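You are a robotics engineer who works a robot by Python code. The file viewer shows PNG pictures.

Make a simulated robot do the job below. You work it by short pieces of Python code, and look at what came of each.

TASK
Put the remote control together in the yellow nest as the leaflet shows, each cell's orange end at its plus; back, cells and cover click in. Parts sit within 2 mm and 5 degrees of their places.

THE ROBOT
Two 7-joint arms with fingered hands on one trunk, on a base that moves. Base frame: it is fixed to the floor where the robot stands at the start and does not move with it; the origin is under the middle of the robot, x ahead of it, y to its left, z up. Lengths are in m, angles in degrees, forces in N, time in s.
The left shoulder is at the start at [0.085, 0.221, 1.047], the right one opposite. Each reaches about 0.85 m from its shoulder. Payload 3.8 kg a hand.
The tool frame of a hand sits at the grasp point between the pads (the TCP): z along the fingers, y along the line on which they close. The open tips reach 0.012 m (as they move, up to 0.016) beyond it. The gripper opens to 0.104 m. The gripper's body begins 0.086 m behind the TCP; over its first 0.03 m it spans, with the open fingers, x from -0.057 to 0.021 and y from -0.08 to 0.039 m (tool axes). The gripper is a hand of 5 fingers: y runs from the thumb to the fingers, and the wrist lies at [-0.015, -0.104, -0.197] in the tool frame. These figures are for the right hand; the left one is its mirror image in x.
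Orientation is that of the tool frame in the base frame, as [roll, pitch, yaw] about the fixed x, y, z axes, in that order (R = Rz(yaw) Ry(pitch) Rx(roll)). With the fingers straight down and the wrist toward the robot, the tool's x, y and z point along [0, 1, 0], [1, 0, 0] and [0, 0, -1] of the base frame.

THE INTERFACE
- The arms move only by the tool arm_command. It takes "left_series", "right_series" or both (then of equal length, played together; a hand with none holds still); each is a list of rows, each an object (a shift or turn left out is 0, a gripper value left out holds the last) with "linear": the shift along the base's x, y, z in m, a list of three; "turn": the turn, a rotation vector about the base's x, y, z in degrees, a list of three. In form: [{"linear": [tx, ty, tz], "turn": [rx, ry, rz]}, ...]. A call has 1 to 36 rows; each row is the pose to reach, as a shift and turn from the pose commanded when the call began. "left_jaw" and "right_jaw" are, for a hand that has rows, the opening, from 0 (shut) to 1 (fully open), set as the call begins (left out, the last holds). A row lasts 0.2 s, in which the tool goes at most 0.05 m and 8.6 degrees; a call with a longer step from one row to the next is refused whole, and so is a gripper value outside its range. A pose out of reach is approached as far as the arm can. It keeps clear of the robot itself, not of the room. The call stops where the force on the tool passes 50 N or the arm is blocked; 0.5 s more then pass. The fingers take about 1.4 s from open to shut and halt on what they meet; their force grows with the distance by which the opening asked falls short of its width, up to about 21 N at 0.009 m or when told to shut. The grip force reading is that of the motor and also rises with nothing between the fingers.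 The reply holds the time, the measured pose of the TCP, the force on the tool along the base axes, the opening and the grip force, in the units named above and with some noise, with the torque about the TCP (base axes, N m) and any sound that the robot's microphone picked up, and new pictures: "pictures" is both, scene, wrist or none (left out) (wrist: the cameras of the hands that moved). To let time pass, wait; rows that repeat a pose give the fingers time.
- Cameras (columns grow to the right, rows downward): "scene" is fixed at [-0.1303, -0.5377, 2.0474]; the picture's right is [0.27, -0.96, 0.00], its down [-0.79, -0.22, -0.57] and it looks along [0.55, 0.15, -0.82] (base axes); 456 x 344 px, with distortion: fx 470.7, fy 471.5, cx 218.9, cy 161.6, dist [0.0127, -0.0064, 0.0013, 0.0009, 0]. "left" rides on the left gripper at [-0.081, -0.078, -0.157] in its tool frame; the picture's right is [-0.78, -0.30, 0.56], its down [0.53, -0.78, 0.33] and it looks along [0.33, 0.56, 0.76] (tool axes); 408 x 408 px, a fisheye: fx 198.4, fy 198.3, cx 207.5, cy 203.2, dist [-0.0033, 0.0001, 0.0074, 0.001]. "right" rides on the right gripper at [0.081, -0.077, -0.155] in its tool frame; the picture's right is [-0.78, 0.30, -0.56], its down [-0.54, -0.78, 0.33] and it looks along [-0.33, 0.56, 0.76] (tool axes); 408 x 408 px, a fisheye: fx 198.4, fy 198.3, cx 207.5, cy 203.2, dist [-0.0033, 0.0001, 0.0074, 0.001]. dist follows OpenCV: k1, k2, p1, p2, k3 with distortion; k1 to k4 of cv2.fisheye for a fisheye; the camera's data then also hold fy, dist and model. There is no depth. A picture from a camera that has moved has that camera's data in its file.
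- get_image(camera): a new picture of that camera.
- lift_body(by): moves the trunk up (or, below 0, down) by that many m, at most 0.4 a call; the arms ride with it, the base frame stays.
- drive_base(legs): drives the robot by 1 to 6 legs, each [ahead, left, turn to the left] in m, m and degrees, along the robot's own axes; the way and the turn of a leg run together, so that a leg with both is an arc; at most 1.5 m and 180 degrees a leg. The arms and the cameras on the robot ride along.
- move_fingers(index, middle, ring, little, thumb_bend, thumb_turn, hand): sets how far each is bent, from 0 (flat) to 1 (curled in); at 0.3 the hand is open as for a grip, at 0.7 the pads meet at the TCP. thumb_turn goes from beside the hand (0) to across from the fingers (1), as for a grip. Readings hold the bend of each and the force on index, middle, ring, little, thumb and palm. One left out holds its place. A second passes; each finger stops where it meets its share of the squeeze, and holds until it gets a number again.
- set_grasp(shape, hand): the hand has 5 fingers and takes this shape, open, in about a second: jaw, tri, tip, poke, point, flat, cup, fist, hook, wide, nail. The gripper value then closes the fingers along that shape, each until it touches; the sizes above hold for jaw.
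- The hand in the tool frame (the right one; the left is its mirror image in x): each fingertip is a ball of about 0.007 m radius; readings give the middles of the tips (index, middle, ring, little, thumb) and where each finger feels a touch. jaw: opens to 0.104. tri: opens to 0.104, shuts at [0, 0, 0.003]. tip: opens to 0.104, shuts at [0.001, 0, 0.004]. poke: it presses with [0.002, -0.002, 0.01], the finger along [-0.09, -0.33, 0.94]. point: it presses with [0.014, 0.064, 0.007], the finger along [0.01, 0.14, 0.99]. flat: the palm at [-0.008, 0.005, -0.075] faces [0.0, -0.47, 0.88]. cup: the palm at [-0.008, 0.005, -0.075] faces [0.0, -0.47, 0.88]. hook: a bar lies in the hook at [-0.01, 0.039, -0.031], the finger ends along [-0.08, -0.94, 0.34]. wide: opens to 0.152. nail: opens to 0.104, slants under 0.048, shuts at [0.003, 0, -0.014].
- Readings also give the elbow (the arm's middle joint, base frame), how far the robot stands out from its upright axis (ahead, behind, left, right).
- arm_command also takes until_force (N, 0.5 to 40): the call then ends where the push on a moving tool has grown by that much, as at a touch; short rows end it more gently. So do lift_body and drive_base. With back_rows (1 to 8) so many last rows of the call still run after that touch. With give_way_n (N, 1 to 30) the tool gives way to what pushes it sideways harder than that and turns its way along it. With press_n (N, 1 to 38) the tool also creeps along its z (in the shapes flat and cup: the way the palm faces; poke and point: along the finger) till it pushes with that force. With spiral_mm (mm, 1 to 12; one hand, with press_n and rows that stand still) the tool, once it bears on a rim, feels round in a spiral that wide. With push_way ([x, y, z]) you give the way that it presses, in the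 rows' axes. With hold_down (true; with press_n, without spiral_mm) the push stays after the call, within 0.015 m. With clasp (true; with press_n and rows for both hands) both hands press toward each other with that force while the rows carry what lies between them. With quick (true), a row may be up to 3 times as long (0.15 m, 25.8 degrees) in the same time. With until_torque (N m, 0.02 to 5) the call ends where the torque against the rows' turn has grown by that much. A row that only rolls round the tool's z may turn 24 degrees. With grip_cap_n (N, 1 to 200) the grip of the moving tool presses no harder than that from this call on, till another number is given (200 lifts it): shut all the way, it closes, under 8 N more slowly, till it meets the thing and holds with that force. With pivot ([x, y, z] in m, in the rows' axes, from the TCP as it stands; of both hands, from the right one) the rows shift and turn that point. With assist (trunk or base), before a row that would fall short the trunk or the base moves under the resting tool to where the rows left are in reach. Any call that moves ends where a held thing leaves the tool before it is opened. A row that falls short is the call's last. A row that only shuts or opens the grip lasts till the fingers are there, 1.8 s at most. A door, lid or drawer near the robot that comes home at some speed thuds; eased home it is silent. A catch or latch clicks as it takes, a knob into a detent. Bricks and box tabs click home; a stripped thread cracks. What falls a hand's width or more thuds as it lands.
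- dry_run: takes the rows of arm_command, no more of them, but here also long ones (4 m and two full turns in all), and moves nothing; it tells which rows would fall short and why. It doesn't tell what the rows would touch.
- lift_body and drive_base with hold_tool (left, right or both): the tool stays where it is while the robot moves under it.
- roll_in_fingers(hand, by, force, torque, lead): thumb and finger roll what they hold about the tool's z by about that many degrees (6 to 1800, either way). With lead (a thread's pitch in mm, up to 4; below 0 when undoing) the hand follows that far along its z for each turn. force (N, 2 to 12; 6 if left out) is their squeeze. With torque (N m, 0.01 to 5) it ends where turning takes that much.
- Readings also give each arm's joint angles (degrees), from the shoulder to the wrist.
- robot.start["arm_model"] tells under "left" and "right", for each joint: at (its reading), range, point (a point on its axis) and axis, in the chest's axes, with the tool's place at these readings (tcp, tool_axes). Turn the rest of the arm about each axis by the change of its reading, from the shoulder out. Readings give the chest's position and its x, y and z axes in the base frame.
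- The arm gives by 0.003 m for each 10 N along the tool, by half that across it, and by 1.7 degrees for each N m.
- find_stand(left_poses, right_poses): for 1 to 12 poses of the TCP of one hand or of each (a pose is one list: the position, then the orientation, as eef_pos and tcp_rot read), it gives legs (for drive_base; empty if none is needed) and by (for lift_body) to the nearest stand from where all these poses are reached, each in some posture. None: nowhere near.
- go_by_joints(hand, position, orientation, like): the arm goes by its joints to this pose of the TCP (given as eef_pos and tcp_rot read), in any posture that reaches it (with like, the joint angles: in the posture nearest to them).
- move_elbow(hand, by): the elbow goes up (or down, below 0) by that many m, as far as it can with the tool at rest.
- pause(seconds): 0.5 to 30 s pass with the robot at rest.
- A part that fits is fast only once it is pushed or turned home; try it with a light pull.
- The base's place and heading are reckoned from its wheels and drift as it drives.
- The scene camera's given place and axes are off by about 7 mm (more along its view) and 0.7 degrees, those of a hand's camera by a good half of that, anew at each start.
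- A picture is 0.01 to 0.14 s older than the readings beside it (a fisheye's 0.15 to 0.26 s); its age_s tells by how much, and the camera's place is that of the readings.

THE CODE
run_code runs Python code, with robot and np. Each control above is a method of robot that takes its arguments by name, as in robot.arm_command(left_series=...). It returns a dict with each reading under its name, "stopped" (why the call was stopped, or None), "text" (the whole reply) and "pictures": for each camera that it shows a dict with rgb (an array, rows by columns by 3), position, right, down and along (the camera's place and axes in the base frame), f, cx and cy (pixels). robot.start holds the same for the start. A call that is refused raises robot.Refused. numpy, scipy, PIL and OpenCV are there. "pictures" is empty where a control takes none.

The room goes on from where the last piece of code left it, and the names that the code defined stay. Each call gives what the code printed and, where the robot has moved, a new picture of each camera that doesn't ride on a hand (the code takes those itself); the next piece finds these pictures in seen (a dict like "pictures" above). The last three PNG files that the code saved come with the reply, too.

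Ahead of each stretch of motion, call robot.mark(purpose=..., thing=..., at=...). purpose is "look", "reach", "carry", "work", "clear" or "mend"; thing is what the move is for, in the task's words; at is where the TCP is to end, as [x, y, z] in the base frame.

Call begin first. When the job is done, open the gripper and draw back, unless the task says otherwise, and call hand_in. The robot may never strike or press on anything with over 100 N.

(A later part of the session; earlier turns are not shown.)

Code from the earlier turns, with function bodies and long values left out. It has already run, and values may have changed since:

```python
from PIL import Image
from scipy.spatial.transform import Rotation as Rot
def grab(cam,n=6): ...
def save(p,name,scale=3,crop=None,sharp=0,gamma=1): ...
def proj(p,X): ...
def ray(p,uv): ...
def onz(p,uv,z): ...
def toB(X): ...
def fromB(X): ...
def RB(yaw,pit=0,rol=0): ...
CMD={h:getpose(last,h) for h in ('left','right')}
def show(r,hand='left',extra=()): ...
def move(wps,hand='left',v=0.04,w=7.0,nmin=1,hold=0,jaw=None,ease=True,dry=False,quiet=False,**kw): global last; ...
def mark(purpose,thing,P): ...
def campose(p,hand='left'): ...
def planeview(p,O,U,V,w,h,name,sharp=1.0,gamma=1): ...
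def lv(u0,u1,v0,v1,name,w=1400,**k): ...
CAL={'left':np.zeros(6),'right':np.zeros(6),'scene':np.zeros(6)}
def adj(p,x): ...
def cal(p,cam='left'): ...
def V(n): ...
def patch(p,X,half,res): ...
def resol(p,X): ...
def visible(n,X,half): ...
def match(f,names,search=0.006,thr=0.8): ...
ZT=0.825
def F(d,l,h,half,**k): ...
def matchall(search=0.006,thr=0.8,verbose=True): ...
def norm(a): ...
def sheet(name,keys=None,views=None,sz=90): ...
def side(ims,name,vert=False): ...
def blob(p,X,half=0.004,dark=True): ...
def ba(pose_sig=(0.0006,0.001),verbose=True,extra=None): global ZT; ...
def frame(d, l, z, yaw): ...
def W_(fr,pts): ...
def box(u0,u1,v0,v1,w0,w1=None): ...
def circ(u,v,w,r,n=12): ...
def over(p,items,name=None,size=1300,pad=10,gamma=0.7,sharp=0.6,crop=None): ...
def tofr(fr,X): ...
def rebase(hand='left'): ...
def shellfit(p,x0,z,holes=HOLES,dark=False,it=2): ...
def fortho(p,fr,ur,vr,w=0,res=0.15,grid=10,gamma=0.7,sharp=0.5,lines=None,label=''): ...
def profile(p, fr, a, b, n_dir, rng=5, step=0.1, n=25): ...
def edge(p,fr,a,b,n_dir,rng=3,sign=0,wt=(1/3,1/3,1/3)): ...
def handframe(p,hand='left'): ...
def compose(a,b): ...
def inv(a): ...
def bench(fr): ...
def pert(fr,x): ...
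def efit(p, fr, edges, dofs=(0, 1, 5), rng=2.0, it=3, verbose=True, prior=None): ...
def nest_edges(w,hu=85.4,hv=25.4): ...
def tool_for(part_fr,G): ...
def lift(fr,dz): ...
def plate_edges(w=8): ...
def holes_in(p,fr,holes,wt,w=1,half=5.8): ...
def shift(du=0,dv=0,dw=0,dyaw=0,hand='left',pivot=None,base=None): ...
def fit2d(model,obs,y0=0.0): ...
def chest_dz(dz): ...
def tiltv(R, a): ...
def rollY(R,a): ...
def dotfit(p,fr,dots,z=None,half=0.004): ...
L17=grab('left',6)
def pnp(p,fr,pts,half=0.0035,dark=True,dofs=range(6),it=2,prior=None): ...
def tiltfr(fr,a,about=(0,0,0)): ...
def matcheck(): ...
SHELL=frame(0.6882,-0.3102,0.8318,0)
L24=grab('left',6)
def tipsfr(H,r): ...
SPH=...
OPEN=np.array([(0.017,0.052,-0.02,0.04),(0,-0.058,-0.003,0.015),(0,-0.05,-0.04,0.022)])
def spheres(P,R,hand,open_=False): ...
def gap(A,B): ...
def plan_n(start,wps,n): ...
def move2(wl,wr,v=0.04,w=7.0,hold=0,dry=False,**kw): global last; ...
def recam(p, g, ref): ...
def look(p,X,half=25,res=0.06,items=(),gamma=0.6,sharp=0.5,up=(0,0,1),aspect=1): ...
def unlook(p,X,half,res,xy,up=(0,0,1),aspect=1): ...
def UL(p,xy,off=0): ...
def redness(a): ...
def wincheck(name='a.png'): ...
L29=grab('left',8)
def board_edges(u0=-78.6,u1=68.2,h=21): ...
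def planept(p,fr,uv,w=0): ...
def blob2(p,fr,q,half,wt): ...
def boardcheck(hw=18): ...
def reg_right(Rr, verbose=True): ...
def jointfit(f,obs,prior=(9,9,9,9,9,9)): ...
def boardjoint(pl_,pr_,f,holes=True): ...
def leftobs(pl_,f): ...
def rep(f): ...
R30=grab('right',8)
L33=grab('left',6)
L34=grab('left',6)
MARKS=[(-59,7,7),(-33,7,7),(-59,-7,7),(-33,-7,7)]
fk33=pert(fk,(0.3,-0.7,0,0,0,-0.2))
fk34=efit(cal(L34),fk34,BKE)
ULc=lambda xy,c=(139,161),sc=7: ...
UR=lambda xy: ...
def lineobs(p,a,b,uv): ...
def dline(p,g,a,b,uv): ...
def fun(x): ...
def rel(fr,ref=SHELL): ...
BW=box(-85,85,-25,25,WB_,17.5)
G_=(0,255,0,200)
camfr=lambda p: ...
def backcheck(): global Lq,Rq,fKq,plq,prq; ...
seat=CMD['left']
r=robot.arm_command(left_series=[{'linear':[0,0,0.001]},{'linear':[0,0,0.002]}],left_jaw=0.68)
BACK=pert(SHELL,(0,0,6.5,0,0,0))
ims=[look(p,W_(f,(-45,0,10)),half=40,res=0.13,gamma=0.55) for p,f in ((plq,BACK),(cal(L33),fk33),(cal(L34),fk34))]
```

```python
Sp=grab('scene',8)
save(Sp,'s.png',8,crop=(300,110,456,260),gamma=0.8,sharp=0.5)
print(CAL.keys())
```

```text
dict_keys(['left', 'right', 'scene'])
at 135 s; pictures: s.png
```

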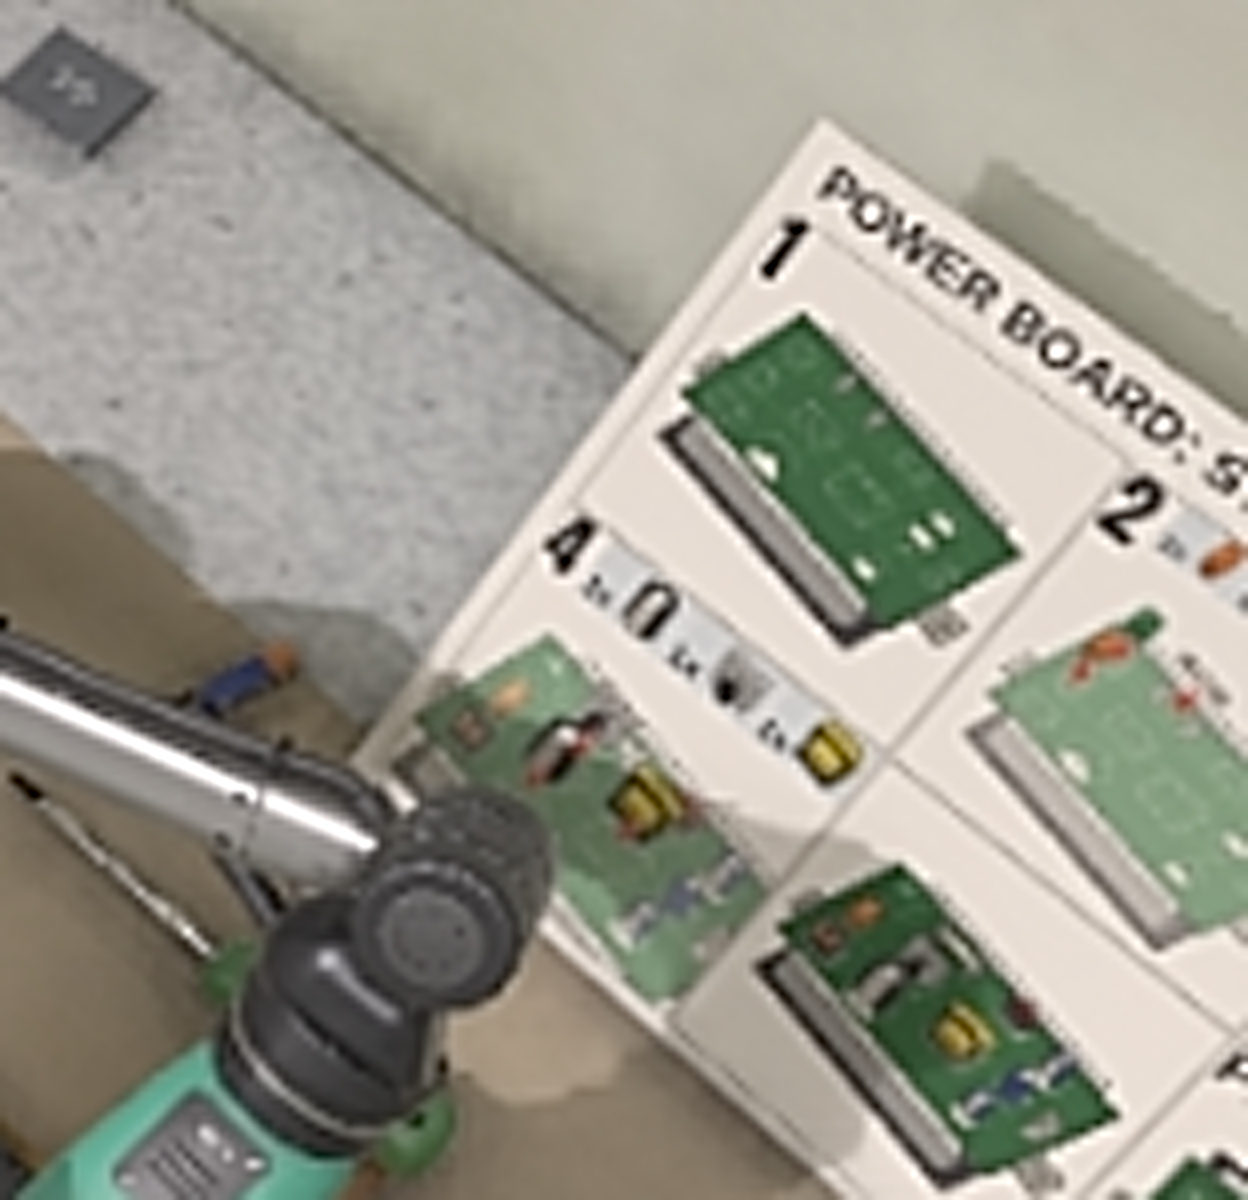

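```python
ps=cal(Sp,'scene')
U=lambda x,y:np.array([300+(x+0.5)/8-0.5,110+(y+0.5)/8-0.5])
A=onz(ps,U(345,770),ZT); B_=onz(ps,U(820,1190),ZT); print(toB(A),toB(B_))
e=(B_-A)/np.linalg.norm(B_-A); o=np.array(ps['position']); rr=ray(ps,U(822,118)); t=((A-o)@e)/(rr@e); Tp=o+t*rr; print('top',toB(Tp),'lean from vertical',np.degrees(np.arctan2(toB(Tp)[0]-toB(A)[0],Tp[2]-ZT)))
print('cell2',toB(onz(ps,U(195,708),ZT+0.005)),toB(onz(ps,U(295,655),ZT+0.005)))
print(SPH,OPEN)
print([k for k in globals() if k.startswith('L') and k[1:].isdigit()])
for k in [k for k in globals() if k.startswith('L') and k[1:].isdigit()]:
    try:
        p=cal(globals()[k]); 
        out=[]
        for X in (fromB((0.928,-0.18,ZT+0.005)),fromB((0.903,0.11,ZT+0.005)),fromB((1.088,0.064,ZT+0.008))):
            uv=proj(p,X); out.append((uv.round(0).tolist(),round(float(np.linalg.norm(X-p['position'])),2)))
        print(k,toB(p['position']),out)
    except Exception as ex: print(k,ex)
```

```text
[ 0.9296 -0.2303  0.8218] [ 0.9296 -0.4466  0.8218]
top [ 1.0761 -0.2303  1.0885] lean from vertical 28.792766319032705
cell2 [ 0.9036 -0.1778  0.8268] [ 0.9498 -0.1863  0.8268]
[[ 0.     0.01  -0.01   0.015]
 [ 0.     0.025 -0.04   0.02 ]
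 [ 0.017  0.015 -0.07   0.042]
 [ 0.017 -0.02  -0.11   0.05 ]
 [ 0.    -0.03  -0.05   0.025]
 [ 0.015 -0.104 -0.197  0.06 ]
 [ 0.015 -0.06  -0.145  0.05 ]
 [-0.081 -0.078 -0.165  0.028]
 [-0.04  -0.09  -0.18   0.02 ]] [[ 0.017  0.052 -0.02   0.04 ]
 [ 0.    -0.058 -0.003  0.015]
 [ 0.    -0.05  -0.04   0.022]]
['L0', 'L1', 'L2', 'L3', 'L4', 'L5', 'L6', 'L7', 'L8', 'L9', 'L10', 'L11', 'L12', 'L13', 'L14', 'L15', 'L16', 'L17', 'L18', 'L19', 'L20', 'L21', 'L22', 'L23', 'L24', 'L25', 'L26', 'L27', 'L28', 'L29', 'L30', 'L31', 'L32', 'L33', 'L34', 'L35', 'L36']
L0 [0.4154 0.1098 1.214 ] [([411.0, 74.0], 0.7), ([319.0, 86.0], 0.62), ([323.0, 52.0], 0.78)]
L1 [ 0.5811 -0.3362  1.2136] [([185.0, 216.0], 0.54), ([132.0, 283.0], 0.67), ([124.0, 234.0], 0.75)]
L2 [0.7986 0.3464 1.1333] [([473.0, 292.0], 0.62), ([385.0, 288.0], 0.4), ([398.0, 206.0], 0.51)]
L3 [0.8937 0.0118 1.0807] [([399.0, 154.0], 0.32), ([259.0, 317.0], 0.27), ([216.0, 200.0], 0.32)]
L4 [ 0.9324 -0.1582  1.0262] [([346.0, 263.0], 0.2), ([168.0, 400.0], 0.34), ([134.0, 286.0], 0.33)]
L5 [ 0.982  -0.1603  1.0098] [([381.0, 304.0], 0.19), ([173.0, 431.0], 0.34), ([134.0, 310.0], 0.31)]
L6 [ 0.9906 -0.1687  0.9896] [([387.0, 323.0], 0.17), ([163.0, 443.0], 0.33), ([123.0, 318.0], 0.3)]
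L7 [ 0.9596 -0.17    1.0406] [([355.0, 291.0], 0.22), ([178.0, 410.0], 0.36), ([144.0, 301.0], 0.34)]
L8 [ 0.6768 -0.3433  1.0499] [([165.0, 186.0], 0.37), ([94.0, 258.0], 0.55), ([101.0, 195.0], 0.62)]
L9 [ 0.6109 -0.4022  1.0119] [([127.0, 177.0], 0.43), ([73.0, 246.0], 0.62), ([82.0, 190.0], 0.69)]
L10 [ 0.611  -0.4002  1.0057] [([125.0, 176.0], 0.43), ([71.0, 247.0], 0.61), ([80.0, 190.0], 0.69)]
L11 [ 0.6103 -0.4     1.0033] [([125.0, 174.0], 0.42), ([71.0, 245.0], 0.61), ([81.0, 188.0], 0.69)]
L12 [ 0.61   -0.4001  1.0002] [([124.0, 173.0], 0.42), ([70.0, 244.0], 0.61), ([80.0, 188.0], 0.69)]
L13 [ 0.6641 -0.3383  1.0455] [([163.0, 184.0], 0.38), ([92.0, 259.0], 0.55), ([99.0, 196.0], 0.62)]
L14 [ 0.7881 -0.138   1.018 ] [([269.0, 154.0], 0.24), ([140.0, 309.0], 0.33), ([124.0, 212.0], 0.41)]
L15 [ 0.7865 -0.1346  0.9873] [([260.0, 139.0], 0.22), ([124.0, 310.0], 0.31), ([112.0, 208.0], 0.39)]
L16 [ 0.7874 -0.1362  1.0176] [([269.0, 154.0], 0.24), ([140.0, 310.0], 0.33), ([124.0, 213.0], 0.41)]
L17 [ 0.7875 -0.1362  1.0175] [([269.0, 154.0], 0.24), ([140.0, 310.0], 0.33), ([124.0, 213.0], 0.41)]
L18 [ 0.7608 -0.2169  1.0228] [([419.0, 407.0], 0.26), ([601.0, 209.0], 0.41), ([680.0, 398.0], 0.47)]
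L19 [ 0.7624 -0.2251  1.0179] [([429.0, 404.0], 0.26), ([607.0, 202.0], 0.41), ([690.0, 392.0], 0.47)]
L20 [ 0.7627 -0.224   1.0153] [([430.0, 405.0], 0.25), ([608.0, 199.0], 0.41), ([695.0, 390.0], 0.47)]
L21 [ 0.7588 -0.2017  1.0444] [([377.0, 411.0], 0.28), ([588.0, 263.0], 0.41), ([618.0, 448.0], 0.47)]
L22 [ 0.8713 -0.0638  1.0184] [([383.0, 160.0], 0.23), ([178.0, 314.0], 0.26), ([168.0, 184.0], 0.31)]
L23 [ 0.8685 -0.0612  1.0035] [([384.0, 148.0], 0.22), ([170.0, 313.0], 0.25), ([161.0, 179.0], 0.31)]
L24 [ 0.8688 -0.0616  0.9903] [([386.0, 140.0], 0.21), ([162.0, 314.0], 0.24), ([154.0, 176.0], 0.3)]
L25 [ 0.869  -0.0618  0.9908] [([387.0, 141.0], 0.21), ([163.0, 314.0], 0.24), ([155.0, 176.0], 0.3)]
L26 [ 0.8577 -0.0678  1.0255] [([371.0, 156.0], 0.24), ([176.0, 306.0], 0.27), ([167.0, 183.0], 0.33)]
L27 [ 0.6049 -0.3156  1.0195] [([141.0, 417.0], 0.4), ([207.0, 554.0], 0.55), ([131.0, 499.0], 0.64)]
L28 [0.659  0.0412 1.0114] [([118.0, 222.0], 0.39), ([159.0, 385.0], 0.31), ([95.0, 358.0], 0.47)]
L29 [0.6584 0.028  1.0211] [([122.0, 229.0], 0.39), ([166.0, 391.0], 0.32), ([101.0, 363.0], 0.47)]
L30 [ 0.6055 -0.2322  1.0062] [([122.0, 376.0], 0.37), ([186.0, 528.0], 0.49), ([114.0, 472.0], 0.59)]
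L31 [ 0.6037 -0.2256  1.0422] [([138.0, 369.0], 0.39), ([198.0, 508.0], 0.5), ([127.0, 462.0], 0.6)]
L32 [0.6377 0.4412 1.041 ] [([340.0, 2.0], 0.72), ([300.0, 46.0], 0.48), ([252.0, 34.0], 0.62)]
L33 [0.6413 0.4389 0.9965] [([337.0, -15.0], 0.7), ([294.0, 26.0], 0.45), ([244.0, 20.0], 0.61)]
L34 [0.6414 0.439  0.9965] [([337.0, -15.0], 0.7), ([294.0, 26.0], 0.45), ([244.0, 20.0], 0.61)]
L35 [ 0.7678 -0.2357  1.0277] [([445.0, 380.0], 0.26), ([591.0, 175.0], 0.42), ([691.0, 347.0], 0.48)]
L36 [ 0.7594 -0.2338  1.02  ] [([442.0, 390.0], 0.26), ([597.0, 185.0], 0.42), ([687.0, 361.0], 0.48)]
at 135 s; pictures: none, as the robot has not moved
```

```python
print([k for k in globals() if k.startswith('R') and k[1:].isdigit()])
def lean(R,a):  # about tool y; positive: wrist toward tool -x (camera side), other fingers rise
    return R@Rot.from_euler('y',a,degrees=True).as_matrix()
Rc2=lean(RB(-100),18); print('wrist offset',toB(Rc2@np.array([0,0,-0.1])))
Pc2=fromB((0.927,-0.182,ZT+0.012))
move([lift(CMD['left'],0.05),(fromB((0.905,-0.17,ZT+0.08)),Rc2),(Pc2,Rc2),(Pc2+[0,0,0.08],Rc2),(W_(SHELL,(-46,-7,70)),lean(RB(-180),18)),(W_(SHELL,(-46,-7,25)),lean(RB(-180),18))],dry=True,v=0.045,w=8)
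ims=[]
for p in (L17,L24,L29):
    save(p,'t.png',3,crop=(80,130,300,330),gamma=0.6); ims.append(Image.open('t.png').copy())
side(ims,'a.png')
save(R30,'b.png',3,gamma=0.6)
```

```text
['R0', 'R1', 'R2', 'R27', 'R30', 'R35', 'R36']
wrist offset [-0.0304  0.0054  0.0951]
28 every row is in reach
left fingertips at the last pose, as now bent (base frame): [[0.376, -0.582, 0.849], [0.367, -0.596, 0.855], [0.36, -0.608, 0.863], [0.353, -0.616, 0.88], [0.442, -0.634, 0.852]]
at 135 s; pictures: scene, t.png, a.png, b.png
```

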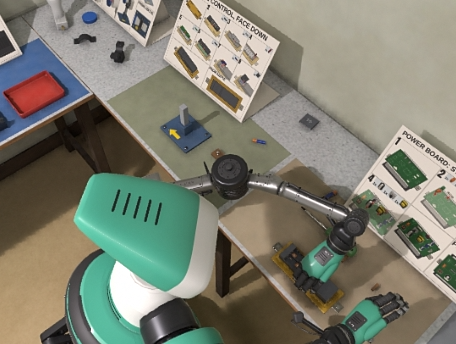

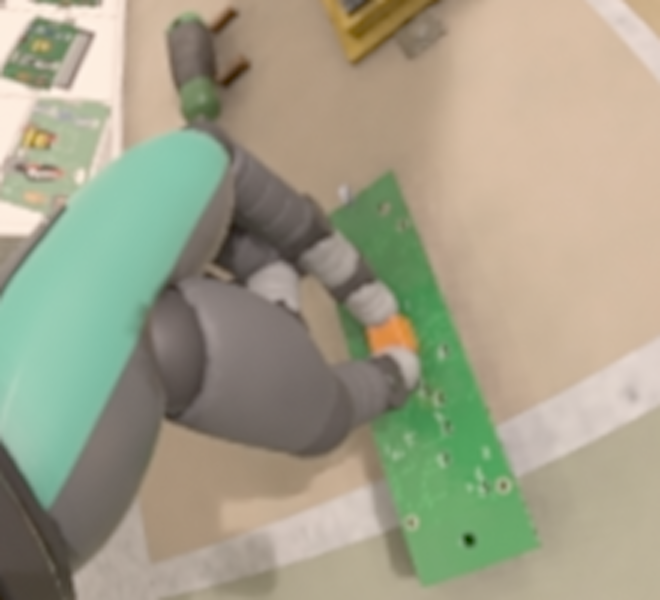

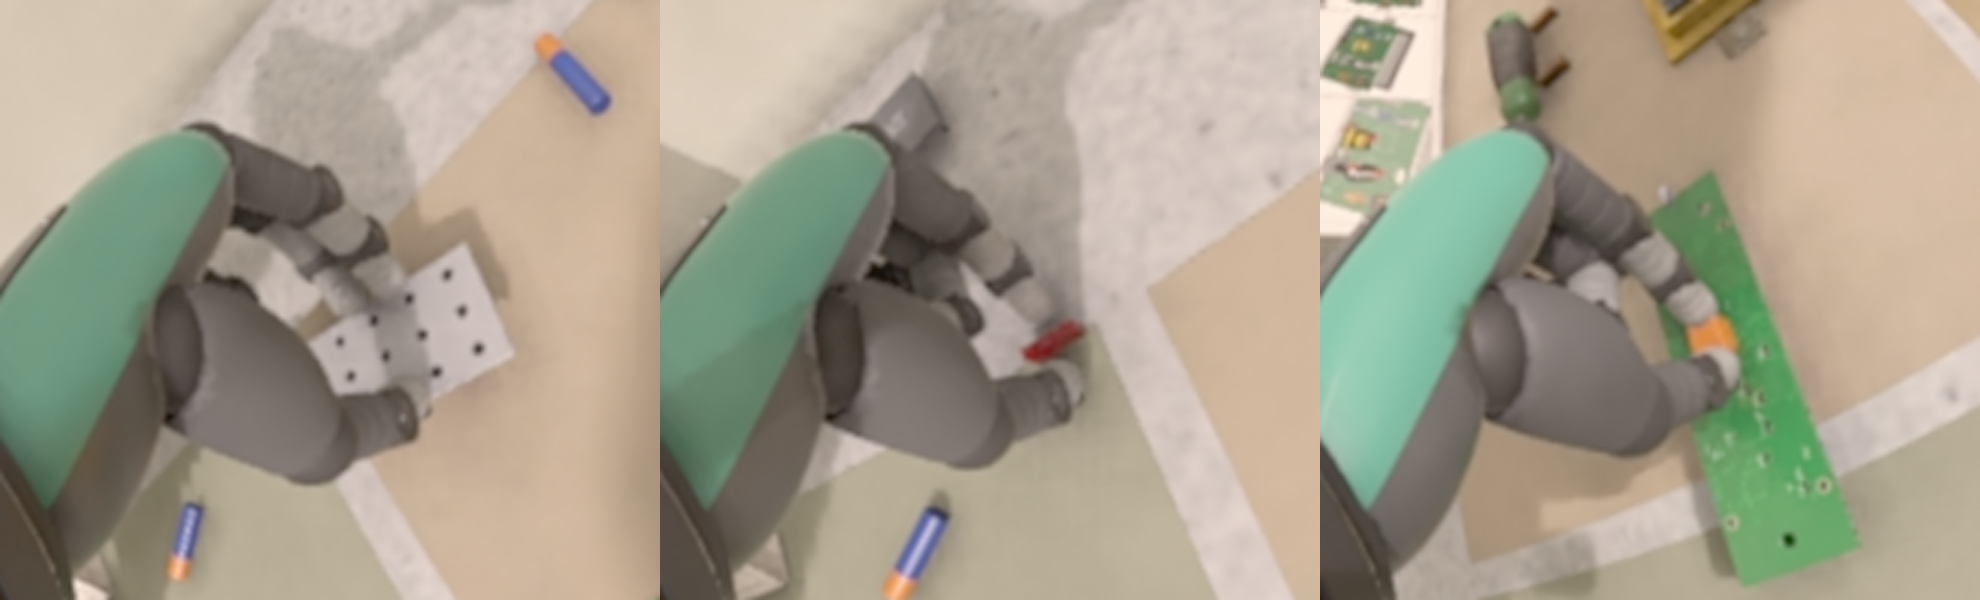

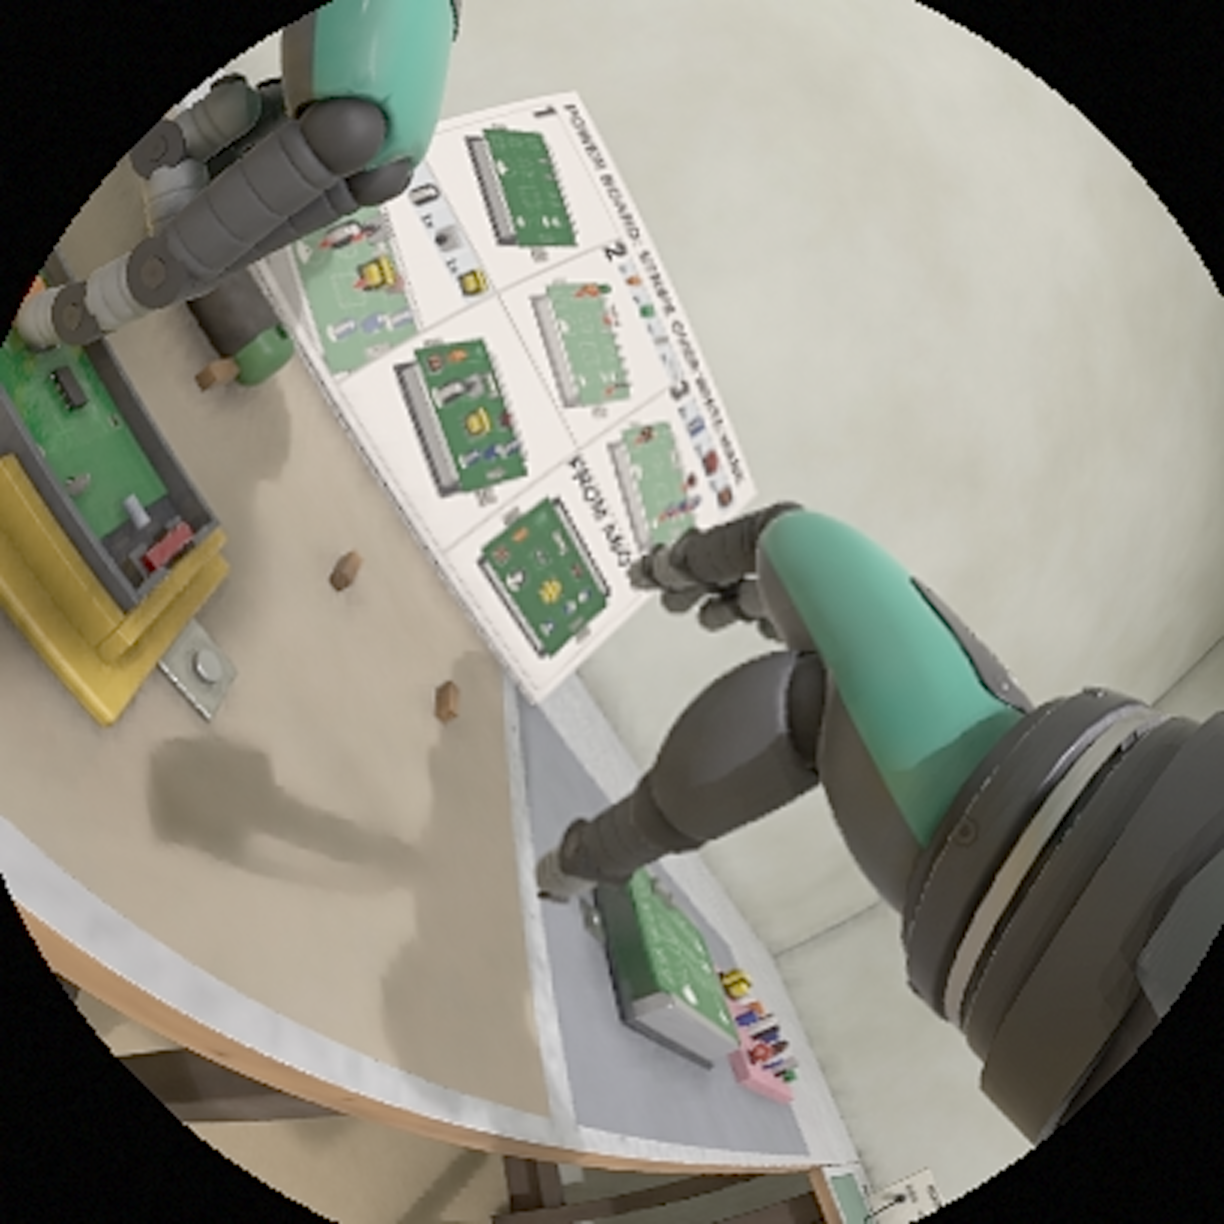

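```python
LEAN2=16
Rc2=lean(RB(-100),LEAN2); Ph=fromB((0.912,-0.176,ZT+0.07))
rebase()
up=lift(CMD['left'],0.04)
mark('reach','cell',Ph)
r=move([up,(fromB((0.80,-0.25,0.935)),lean(RB(-140),8)),(Ph,Rc2)],v=0.04,w=8)
r=robot.set_grasp(shape='tip',hand='left'); show(r); print(r['left_fingertips'])
L37=grab('left',8); H37=handframe(L37); R37=grab('right',8); print(toB(H37[0]))
save(L37,'l.png',3,gamma=0.7,sharp=0.5); save(R37,'r.png',3,gamma=0.7,sharp=0.3)
C2=frame(0.927,-0.182,ZT+0.00525,-10+90)
fortho(cal(L37),frame(0.927,-0.182,ZT+0.00525,0),(-40,60),(-50,50),res=0.12).save('a.png')
```

```text
t 138.3 left B [ 0.9127 -0.1759  0.8922] rol/pit/yaw [ 15.9   0.2 -99.7] F [0.4, 0.9, -1.4] w 0.0729 gf 0.1 ff [0.0, 0.1, 0.0, 0.1, 0.0, 0.1] q [124.3, 35.9, -96.6, 73.1, 120.5, -60.2, -56.9] elb [0.666  0.1758 1.0495] stopped: None
   >> left joints allow a turn about the tool's z of: [50.0, -210.0]
t 139.2 left B [ 0.9125 -0.1763  0.8927] rol/pit/yaw [ 15.9   0.2 -99.7] F [0.3, -0.4, 0.4] w 0.0962 gf 0.1 ff [0.0, 0.1, 0.0, 0.0, 0.1, 0.1] q [124.3, 35.8, -96.5, 73.0, 120.5, -60.2, -57.0] elb [0.6686 0.1756 1.052 ] stopped: None
[[0.0004, 0.0565, 0.0032], [0.0086, -0.0043, -0.0458], [0.0243, -0.0076, -0.0535], [0.0373, -0.0091, -0.0568], [0.0008, -0.0588, 0.0012]]
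[ 0.9112 -0.1745  0.8944]
at 148 s; pictures: scene, l.png, r.png, a.png
```

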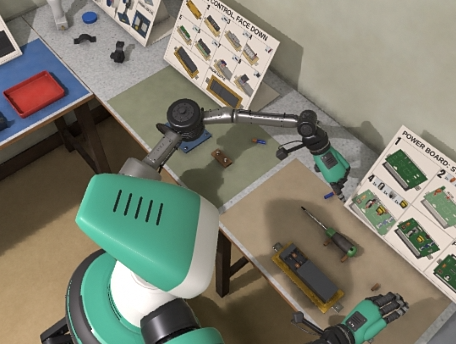

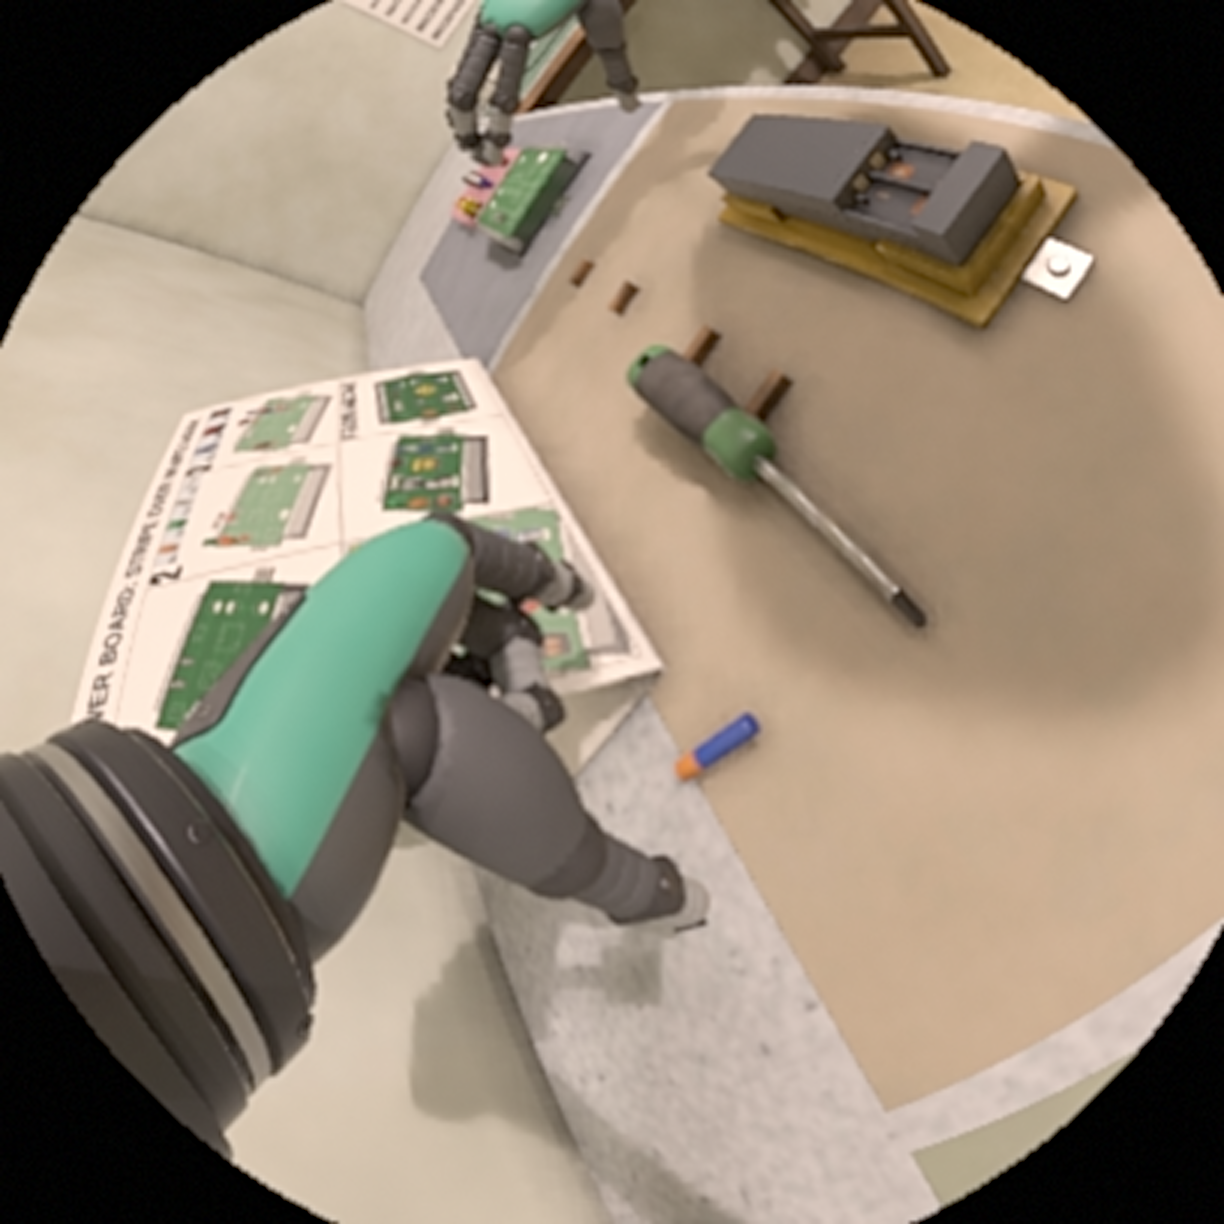

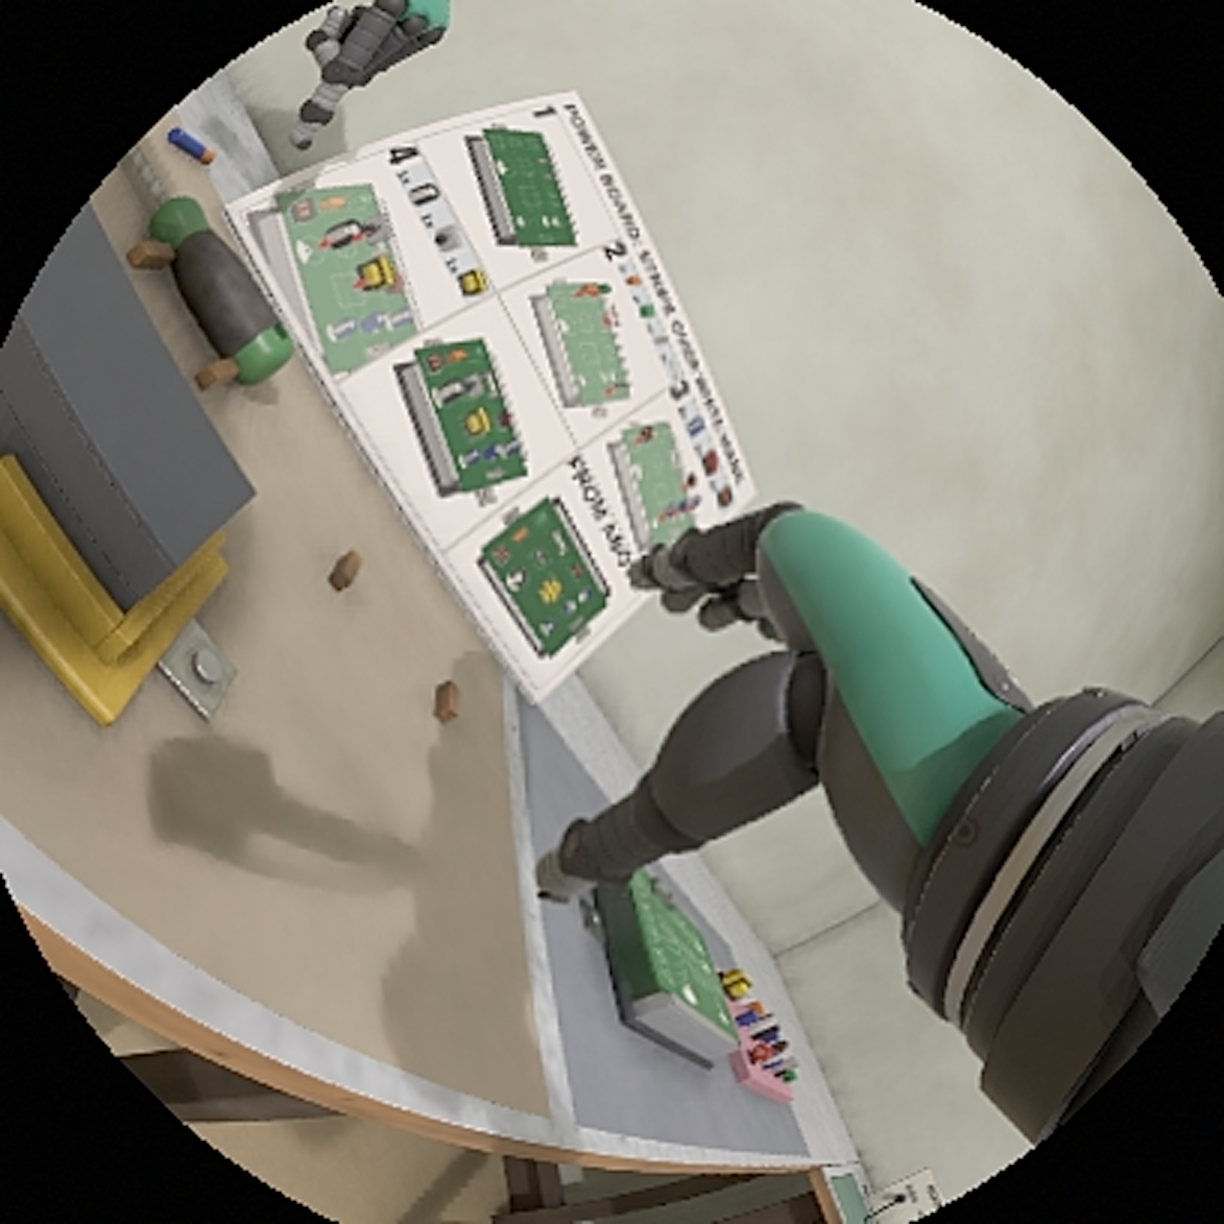

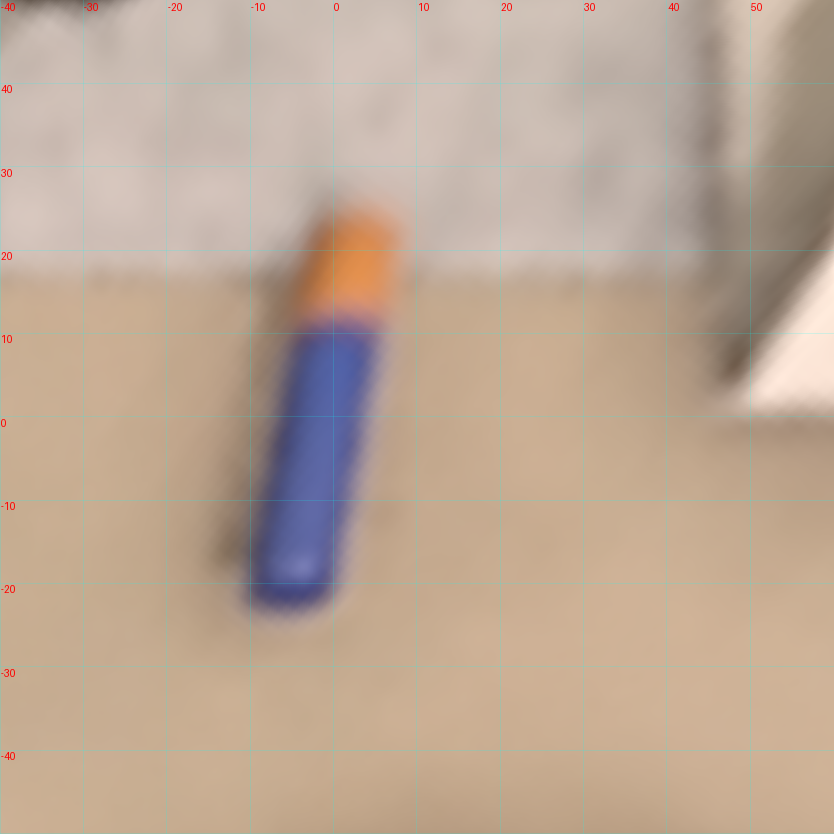

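```python
def cellwire(p,fr,L=44.5,r=5.25,split=10.5):
    # cell along u of fr, orange toward +u
    c=tofr(fr,np.array(p['position'])); a0=np.arctan2(c[2],c[1]); da=np.arccos(r/np.hypot(c[1],c[2])); W=[]
    for a in (a0+da,a0-da): W.append([(-L/2,r*np.cos(a),r*np.sin(a)),(L/2,r*np.cos(a),r*np.sin(a))])
    for u in (-L/2,split,L/2):
        full=(u==-L/2 and c[0]<u) or (u==L/2 and c[0]>u)
        A=np.linspace(0,2*np.pi,25) if full else np.linspace(a0-da,a0+da,13)
        W+=[[(u,r*np.cos(A[i]),r*np.sin(A[i])),(u,r*np.cos(A[i+1]),r*np.sin(A[i+1]))] for i in range(len(A)-1)]
    return W
C2=frame(0.9275,-0.1807,ZT+0.00525,-10.5+90); print(toB(W_(C2,(22,0,0))))
over(cal(L37),[(C2,cellwire(cal(L37),C2),G_)],'a.png',size=700,pad=8)
Rc2=lean(RB(-100.5),LEAN2)
Pp=C2[0]+np.array([0,0,0.0028])-Rc2@np.array([0.0,0,0.003])   # ball centres 8 mm over the bench
off=CMD['left'][0]-H37[0]; print('off',toB(off), toB(Pp))
mark('reach','cell',Pp)
r=move([(Pp+[0,0,0.03],Rc2),(Pp+[0,0,0.011],Rc2)],v=0.012,nmin=6,jaw=0.23)
L38=grab('left',8); H38=handframe(L38); print(toB(H38[0]),r['left_fingertips'])
over(cal(L38),[(C2,cellwire(cal(L38),C2),G_)]+tipsfr(H38,r),'b.png',size=1000,pad=15)
look(cal(L37),W_(SHELL,(-45,0,15)),half=35,res=0.08,aspect=1.8,gamma=0.55).save('c.png')
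```

```text
[ 0.9491 -0.1847  0.827 ]
off [ 0.0008 -0.0015 -0.0026] [ 0.9267 -0.1805  0.8327]
t 150.0 left B [ 0.9284 -0.1807  0.8421] rol/pit/yaw [  15.7    0.1 -100.2] F [-0.1, -0.2, 0.1] w 0.0255 gf 0.1 ff [0.0, 0.0, 0.0, 0.0, 0.1, 0.1] q [118.1, 33.8, -95.7, 69.2, 119.1, -57.6, -61.4] elb [0.6782 0.1625 1.0223] stopped: None
   >> left joints allow a turn about the tool's z of: [40.0, -40.0]
[ 0.9286 -0.1802  0.8424] [[-0.0018, 0.0165, 0.0029], [0.0092, -0.004, -0.0481], [0.0251, -0.0063, -0.0558], [0.0362, -0.0081, -0.0623], [-0.0002, -0.0205, 0.0024]]
at 150 s; pictures: scene, a.png, b.png, c.png
```

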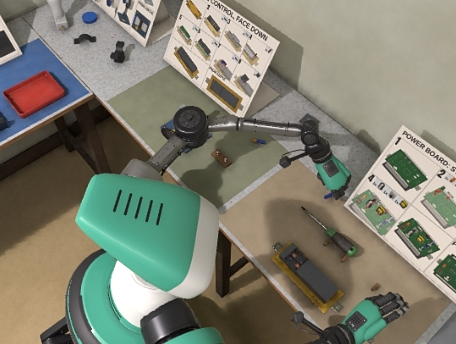

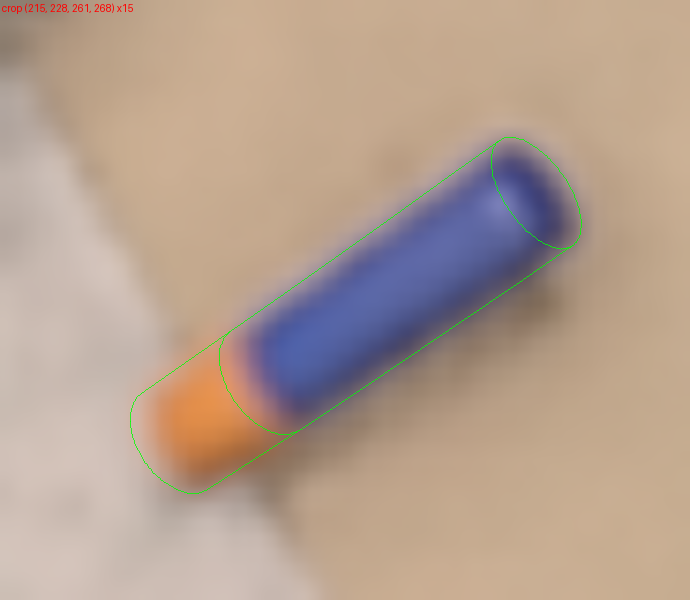

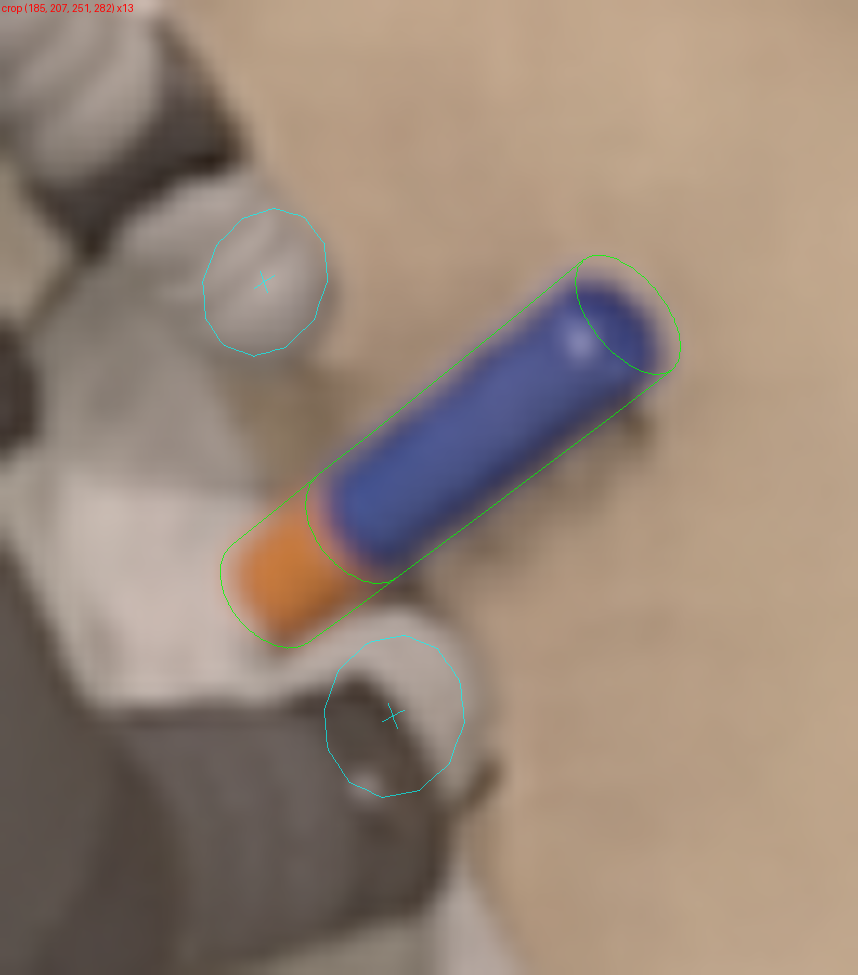

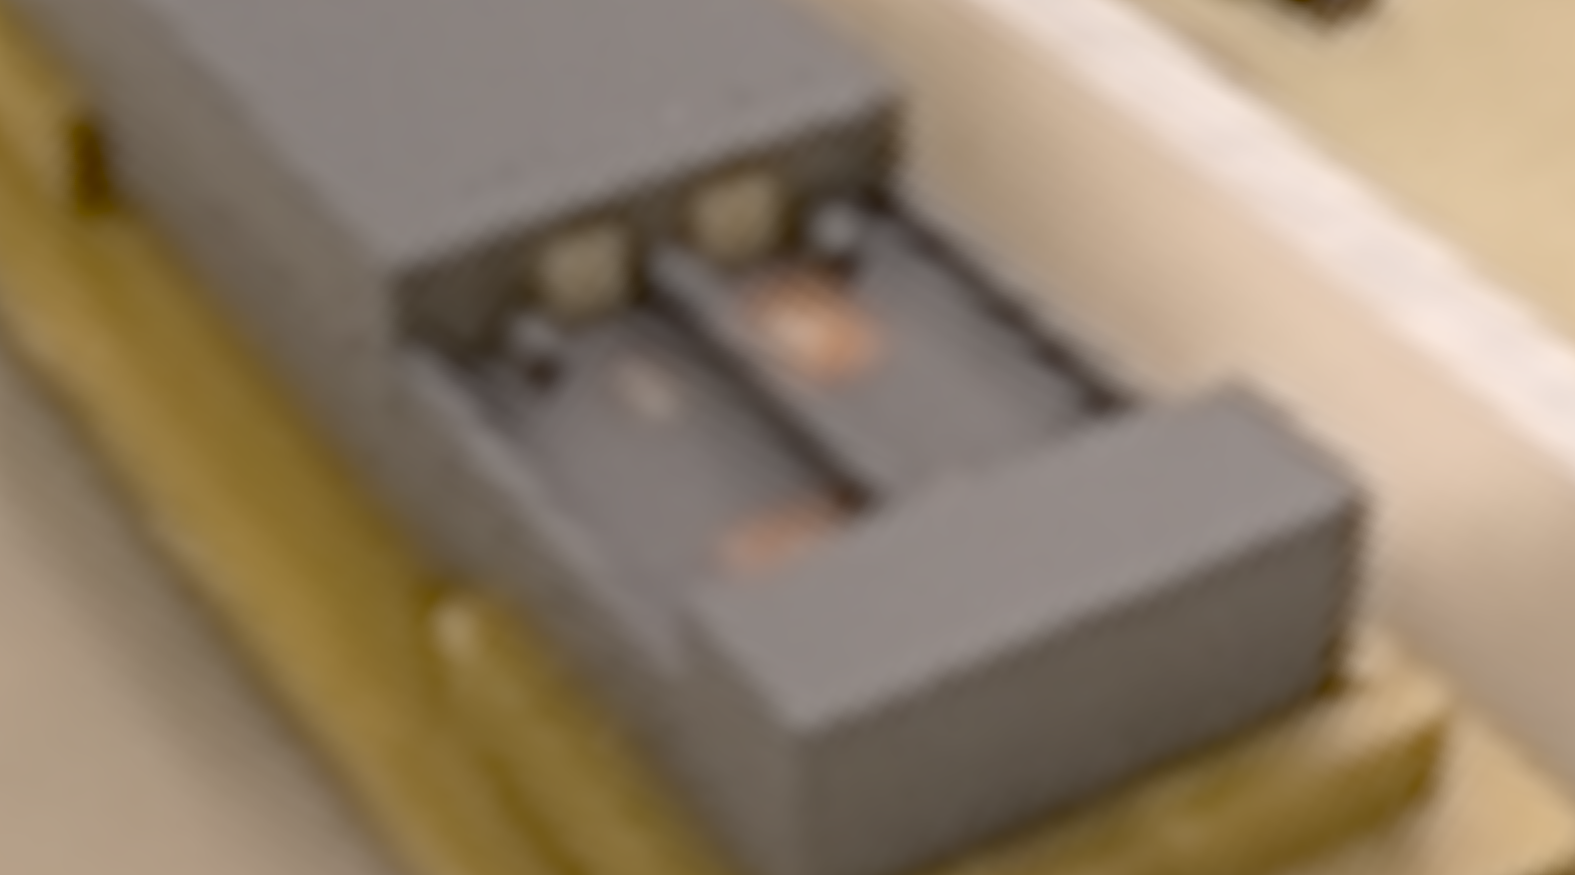

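```python
mark('reach','cell',Pp)
r=move([shift(du=0.3,dv=-1.5,dw=-4),shift(du=0.3,dv=-1.5,dw=-13)],v=0.003,nmin=3,ease=False,until_force=1.5)
r=robot.arm_command(left_series=[{'linear':[0,0,0.0015]}],left_jaw=0.0,grip_cap_n=6); show(r); rebase()
L39=grab('left',8); H39=handframe(L39); print(toB(H39[0]),r['left_fingertips'])
over(cal(L39),[(C2,cellwire(cal(L39),C2,L=43.5),G_)]+tipsfr(H39,r),'b.png',size=1000,pad=15)
```

```text
t 151.7 left B [ 0.9255 -0.1819  0.8319] rol/pit/yaw [  15.7    0.1 -100.2] F [-0.5, 1.1, 1.1] w 0.0245 gf 0.0 ff [1.0, 0.0, 0.0, 0.1, 0.0, 0.0] q [117.4, 33.9, -96.9, 69.8, 119.3, -56.0, -61.5] elb [0.679  0.161  1.0231] stopped: stopped in row 5 (left hand): the force on the tool changed by as much as was asked; the commanded pose now lies on the row's line, as far along as the tool got
   >> left_touch: [[-0.0032, 0.0207, 0.0118], -, -, -, -]
   >> left joints allow a turn about the tool's z of: [50.0, -40.0]
   >> stopped in row 5 (left hand): the force on the tool changed by as much as was asked; the commanded pose now lies on the row's line, as far along as the tool got
t 152.4 left B [ 0.925  -0.1818  0.8352] rol/pit/yaw [  15.7    0.1 -100.2] F [0.2, 0.2, 0.8] w 0.0099 gf 0.0 ff [0.0, 0.0, 0.1, 0.1, 0.0, 0.0] q [117.5, 33.9, -96.8, 69.7, 119.3, -56.2, -61.5] elb [0.679  0.161  1.0231] stopped: None
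   >> left joints allow a turn about the tool's z of: [40.0, -40.0]
[ 0.9244 -0.1817  0.8353] [[-0.0011, 0.0119, 0.0045], [0.0093, -0.0039, -0.0473], [0.0251, -0.0063, -0.0558], [0.0373, -0.0085, -0.0628], [-0.0002, -0.014, 0.0026]]
at 152 s; pictures: scene, b.png
```

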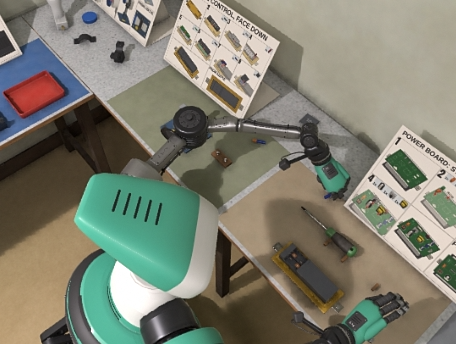

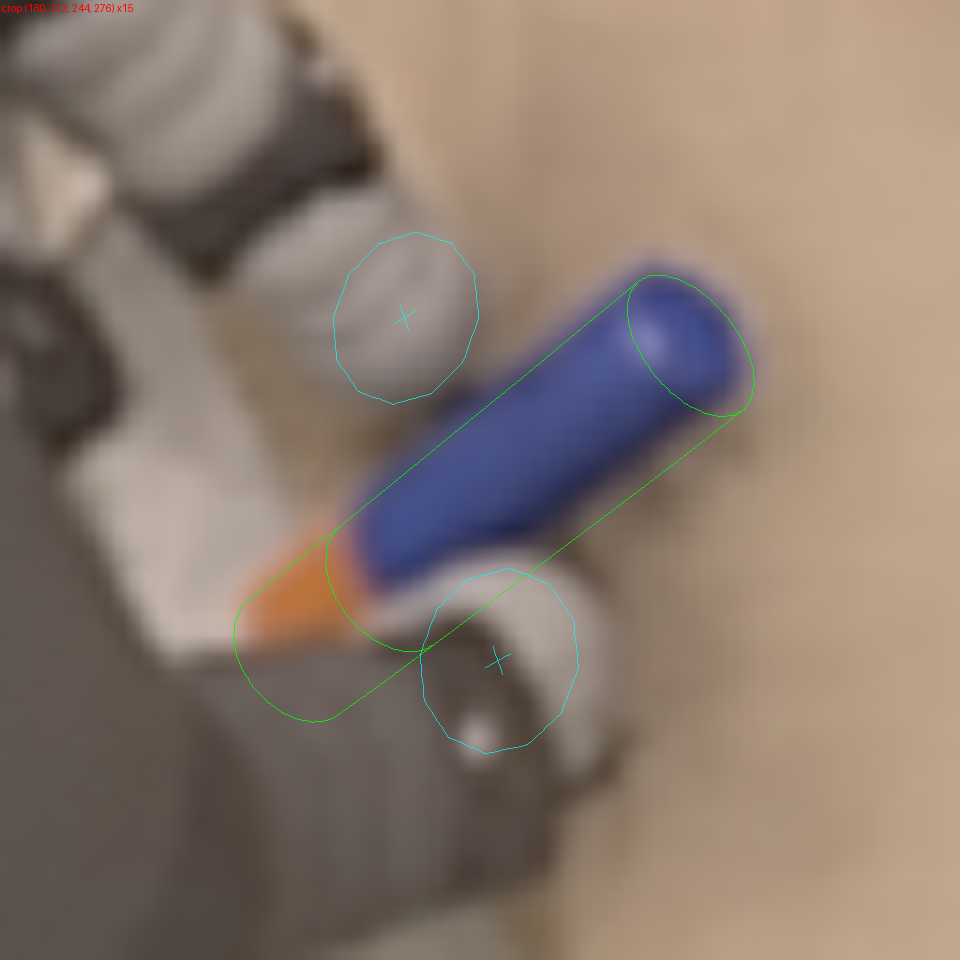

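```python
r=robot.pause(seconds=0.5); show(r)
L39=grab('left',8); H39=handframe(L39); print(toB(H39[0]),r['left_fingertips'])
over(cal(L39),[(C2,cellwire(cal(L39),C2,L=43.5),G_)]+tipsfr(H39,r),'b.png',size=1000,pad=15)
```

```text
t 153.0 left B [ 0.925  -0.182   0.8357] rol/pit/yaw [  15.9    0.1 -100.2] F [-1.3, -0.8, 1.2] w 0.0037 gf 5.2 ff [4.3, 0.0, 0.0, 0.1, 4.2, 0.0] q [117.5, 33.9, -96.7, 69.7, 119.3, -56.2, -61.5] elb [0.6771 0.1662 1.0246] stopped: None
   >> left_touch: [[-0.002, 0.003, 0.0066], -, -, -, [-0.0004, -0.0051, 0.006]]
[ 0.9244 -0.1819  0.8356] [[-0.0011, 0.007, 0.0032], [0.0092, -0.0045, -0.0489], [0.0254, -0.0073, -0.0572], [0.0359, -0.0075, -0.0635], [-0.0003, -0.0094, 0.0025]]
at 153 s; pictures: scene, b.png
```

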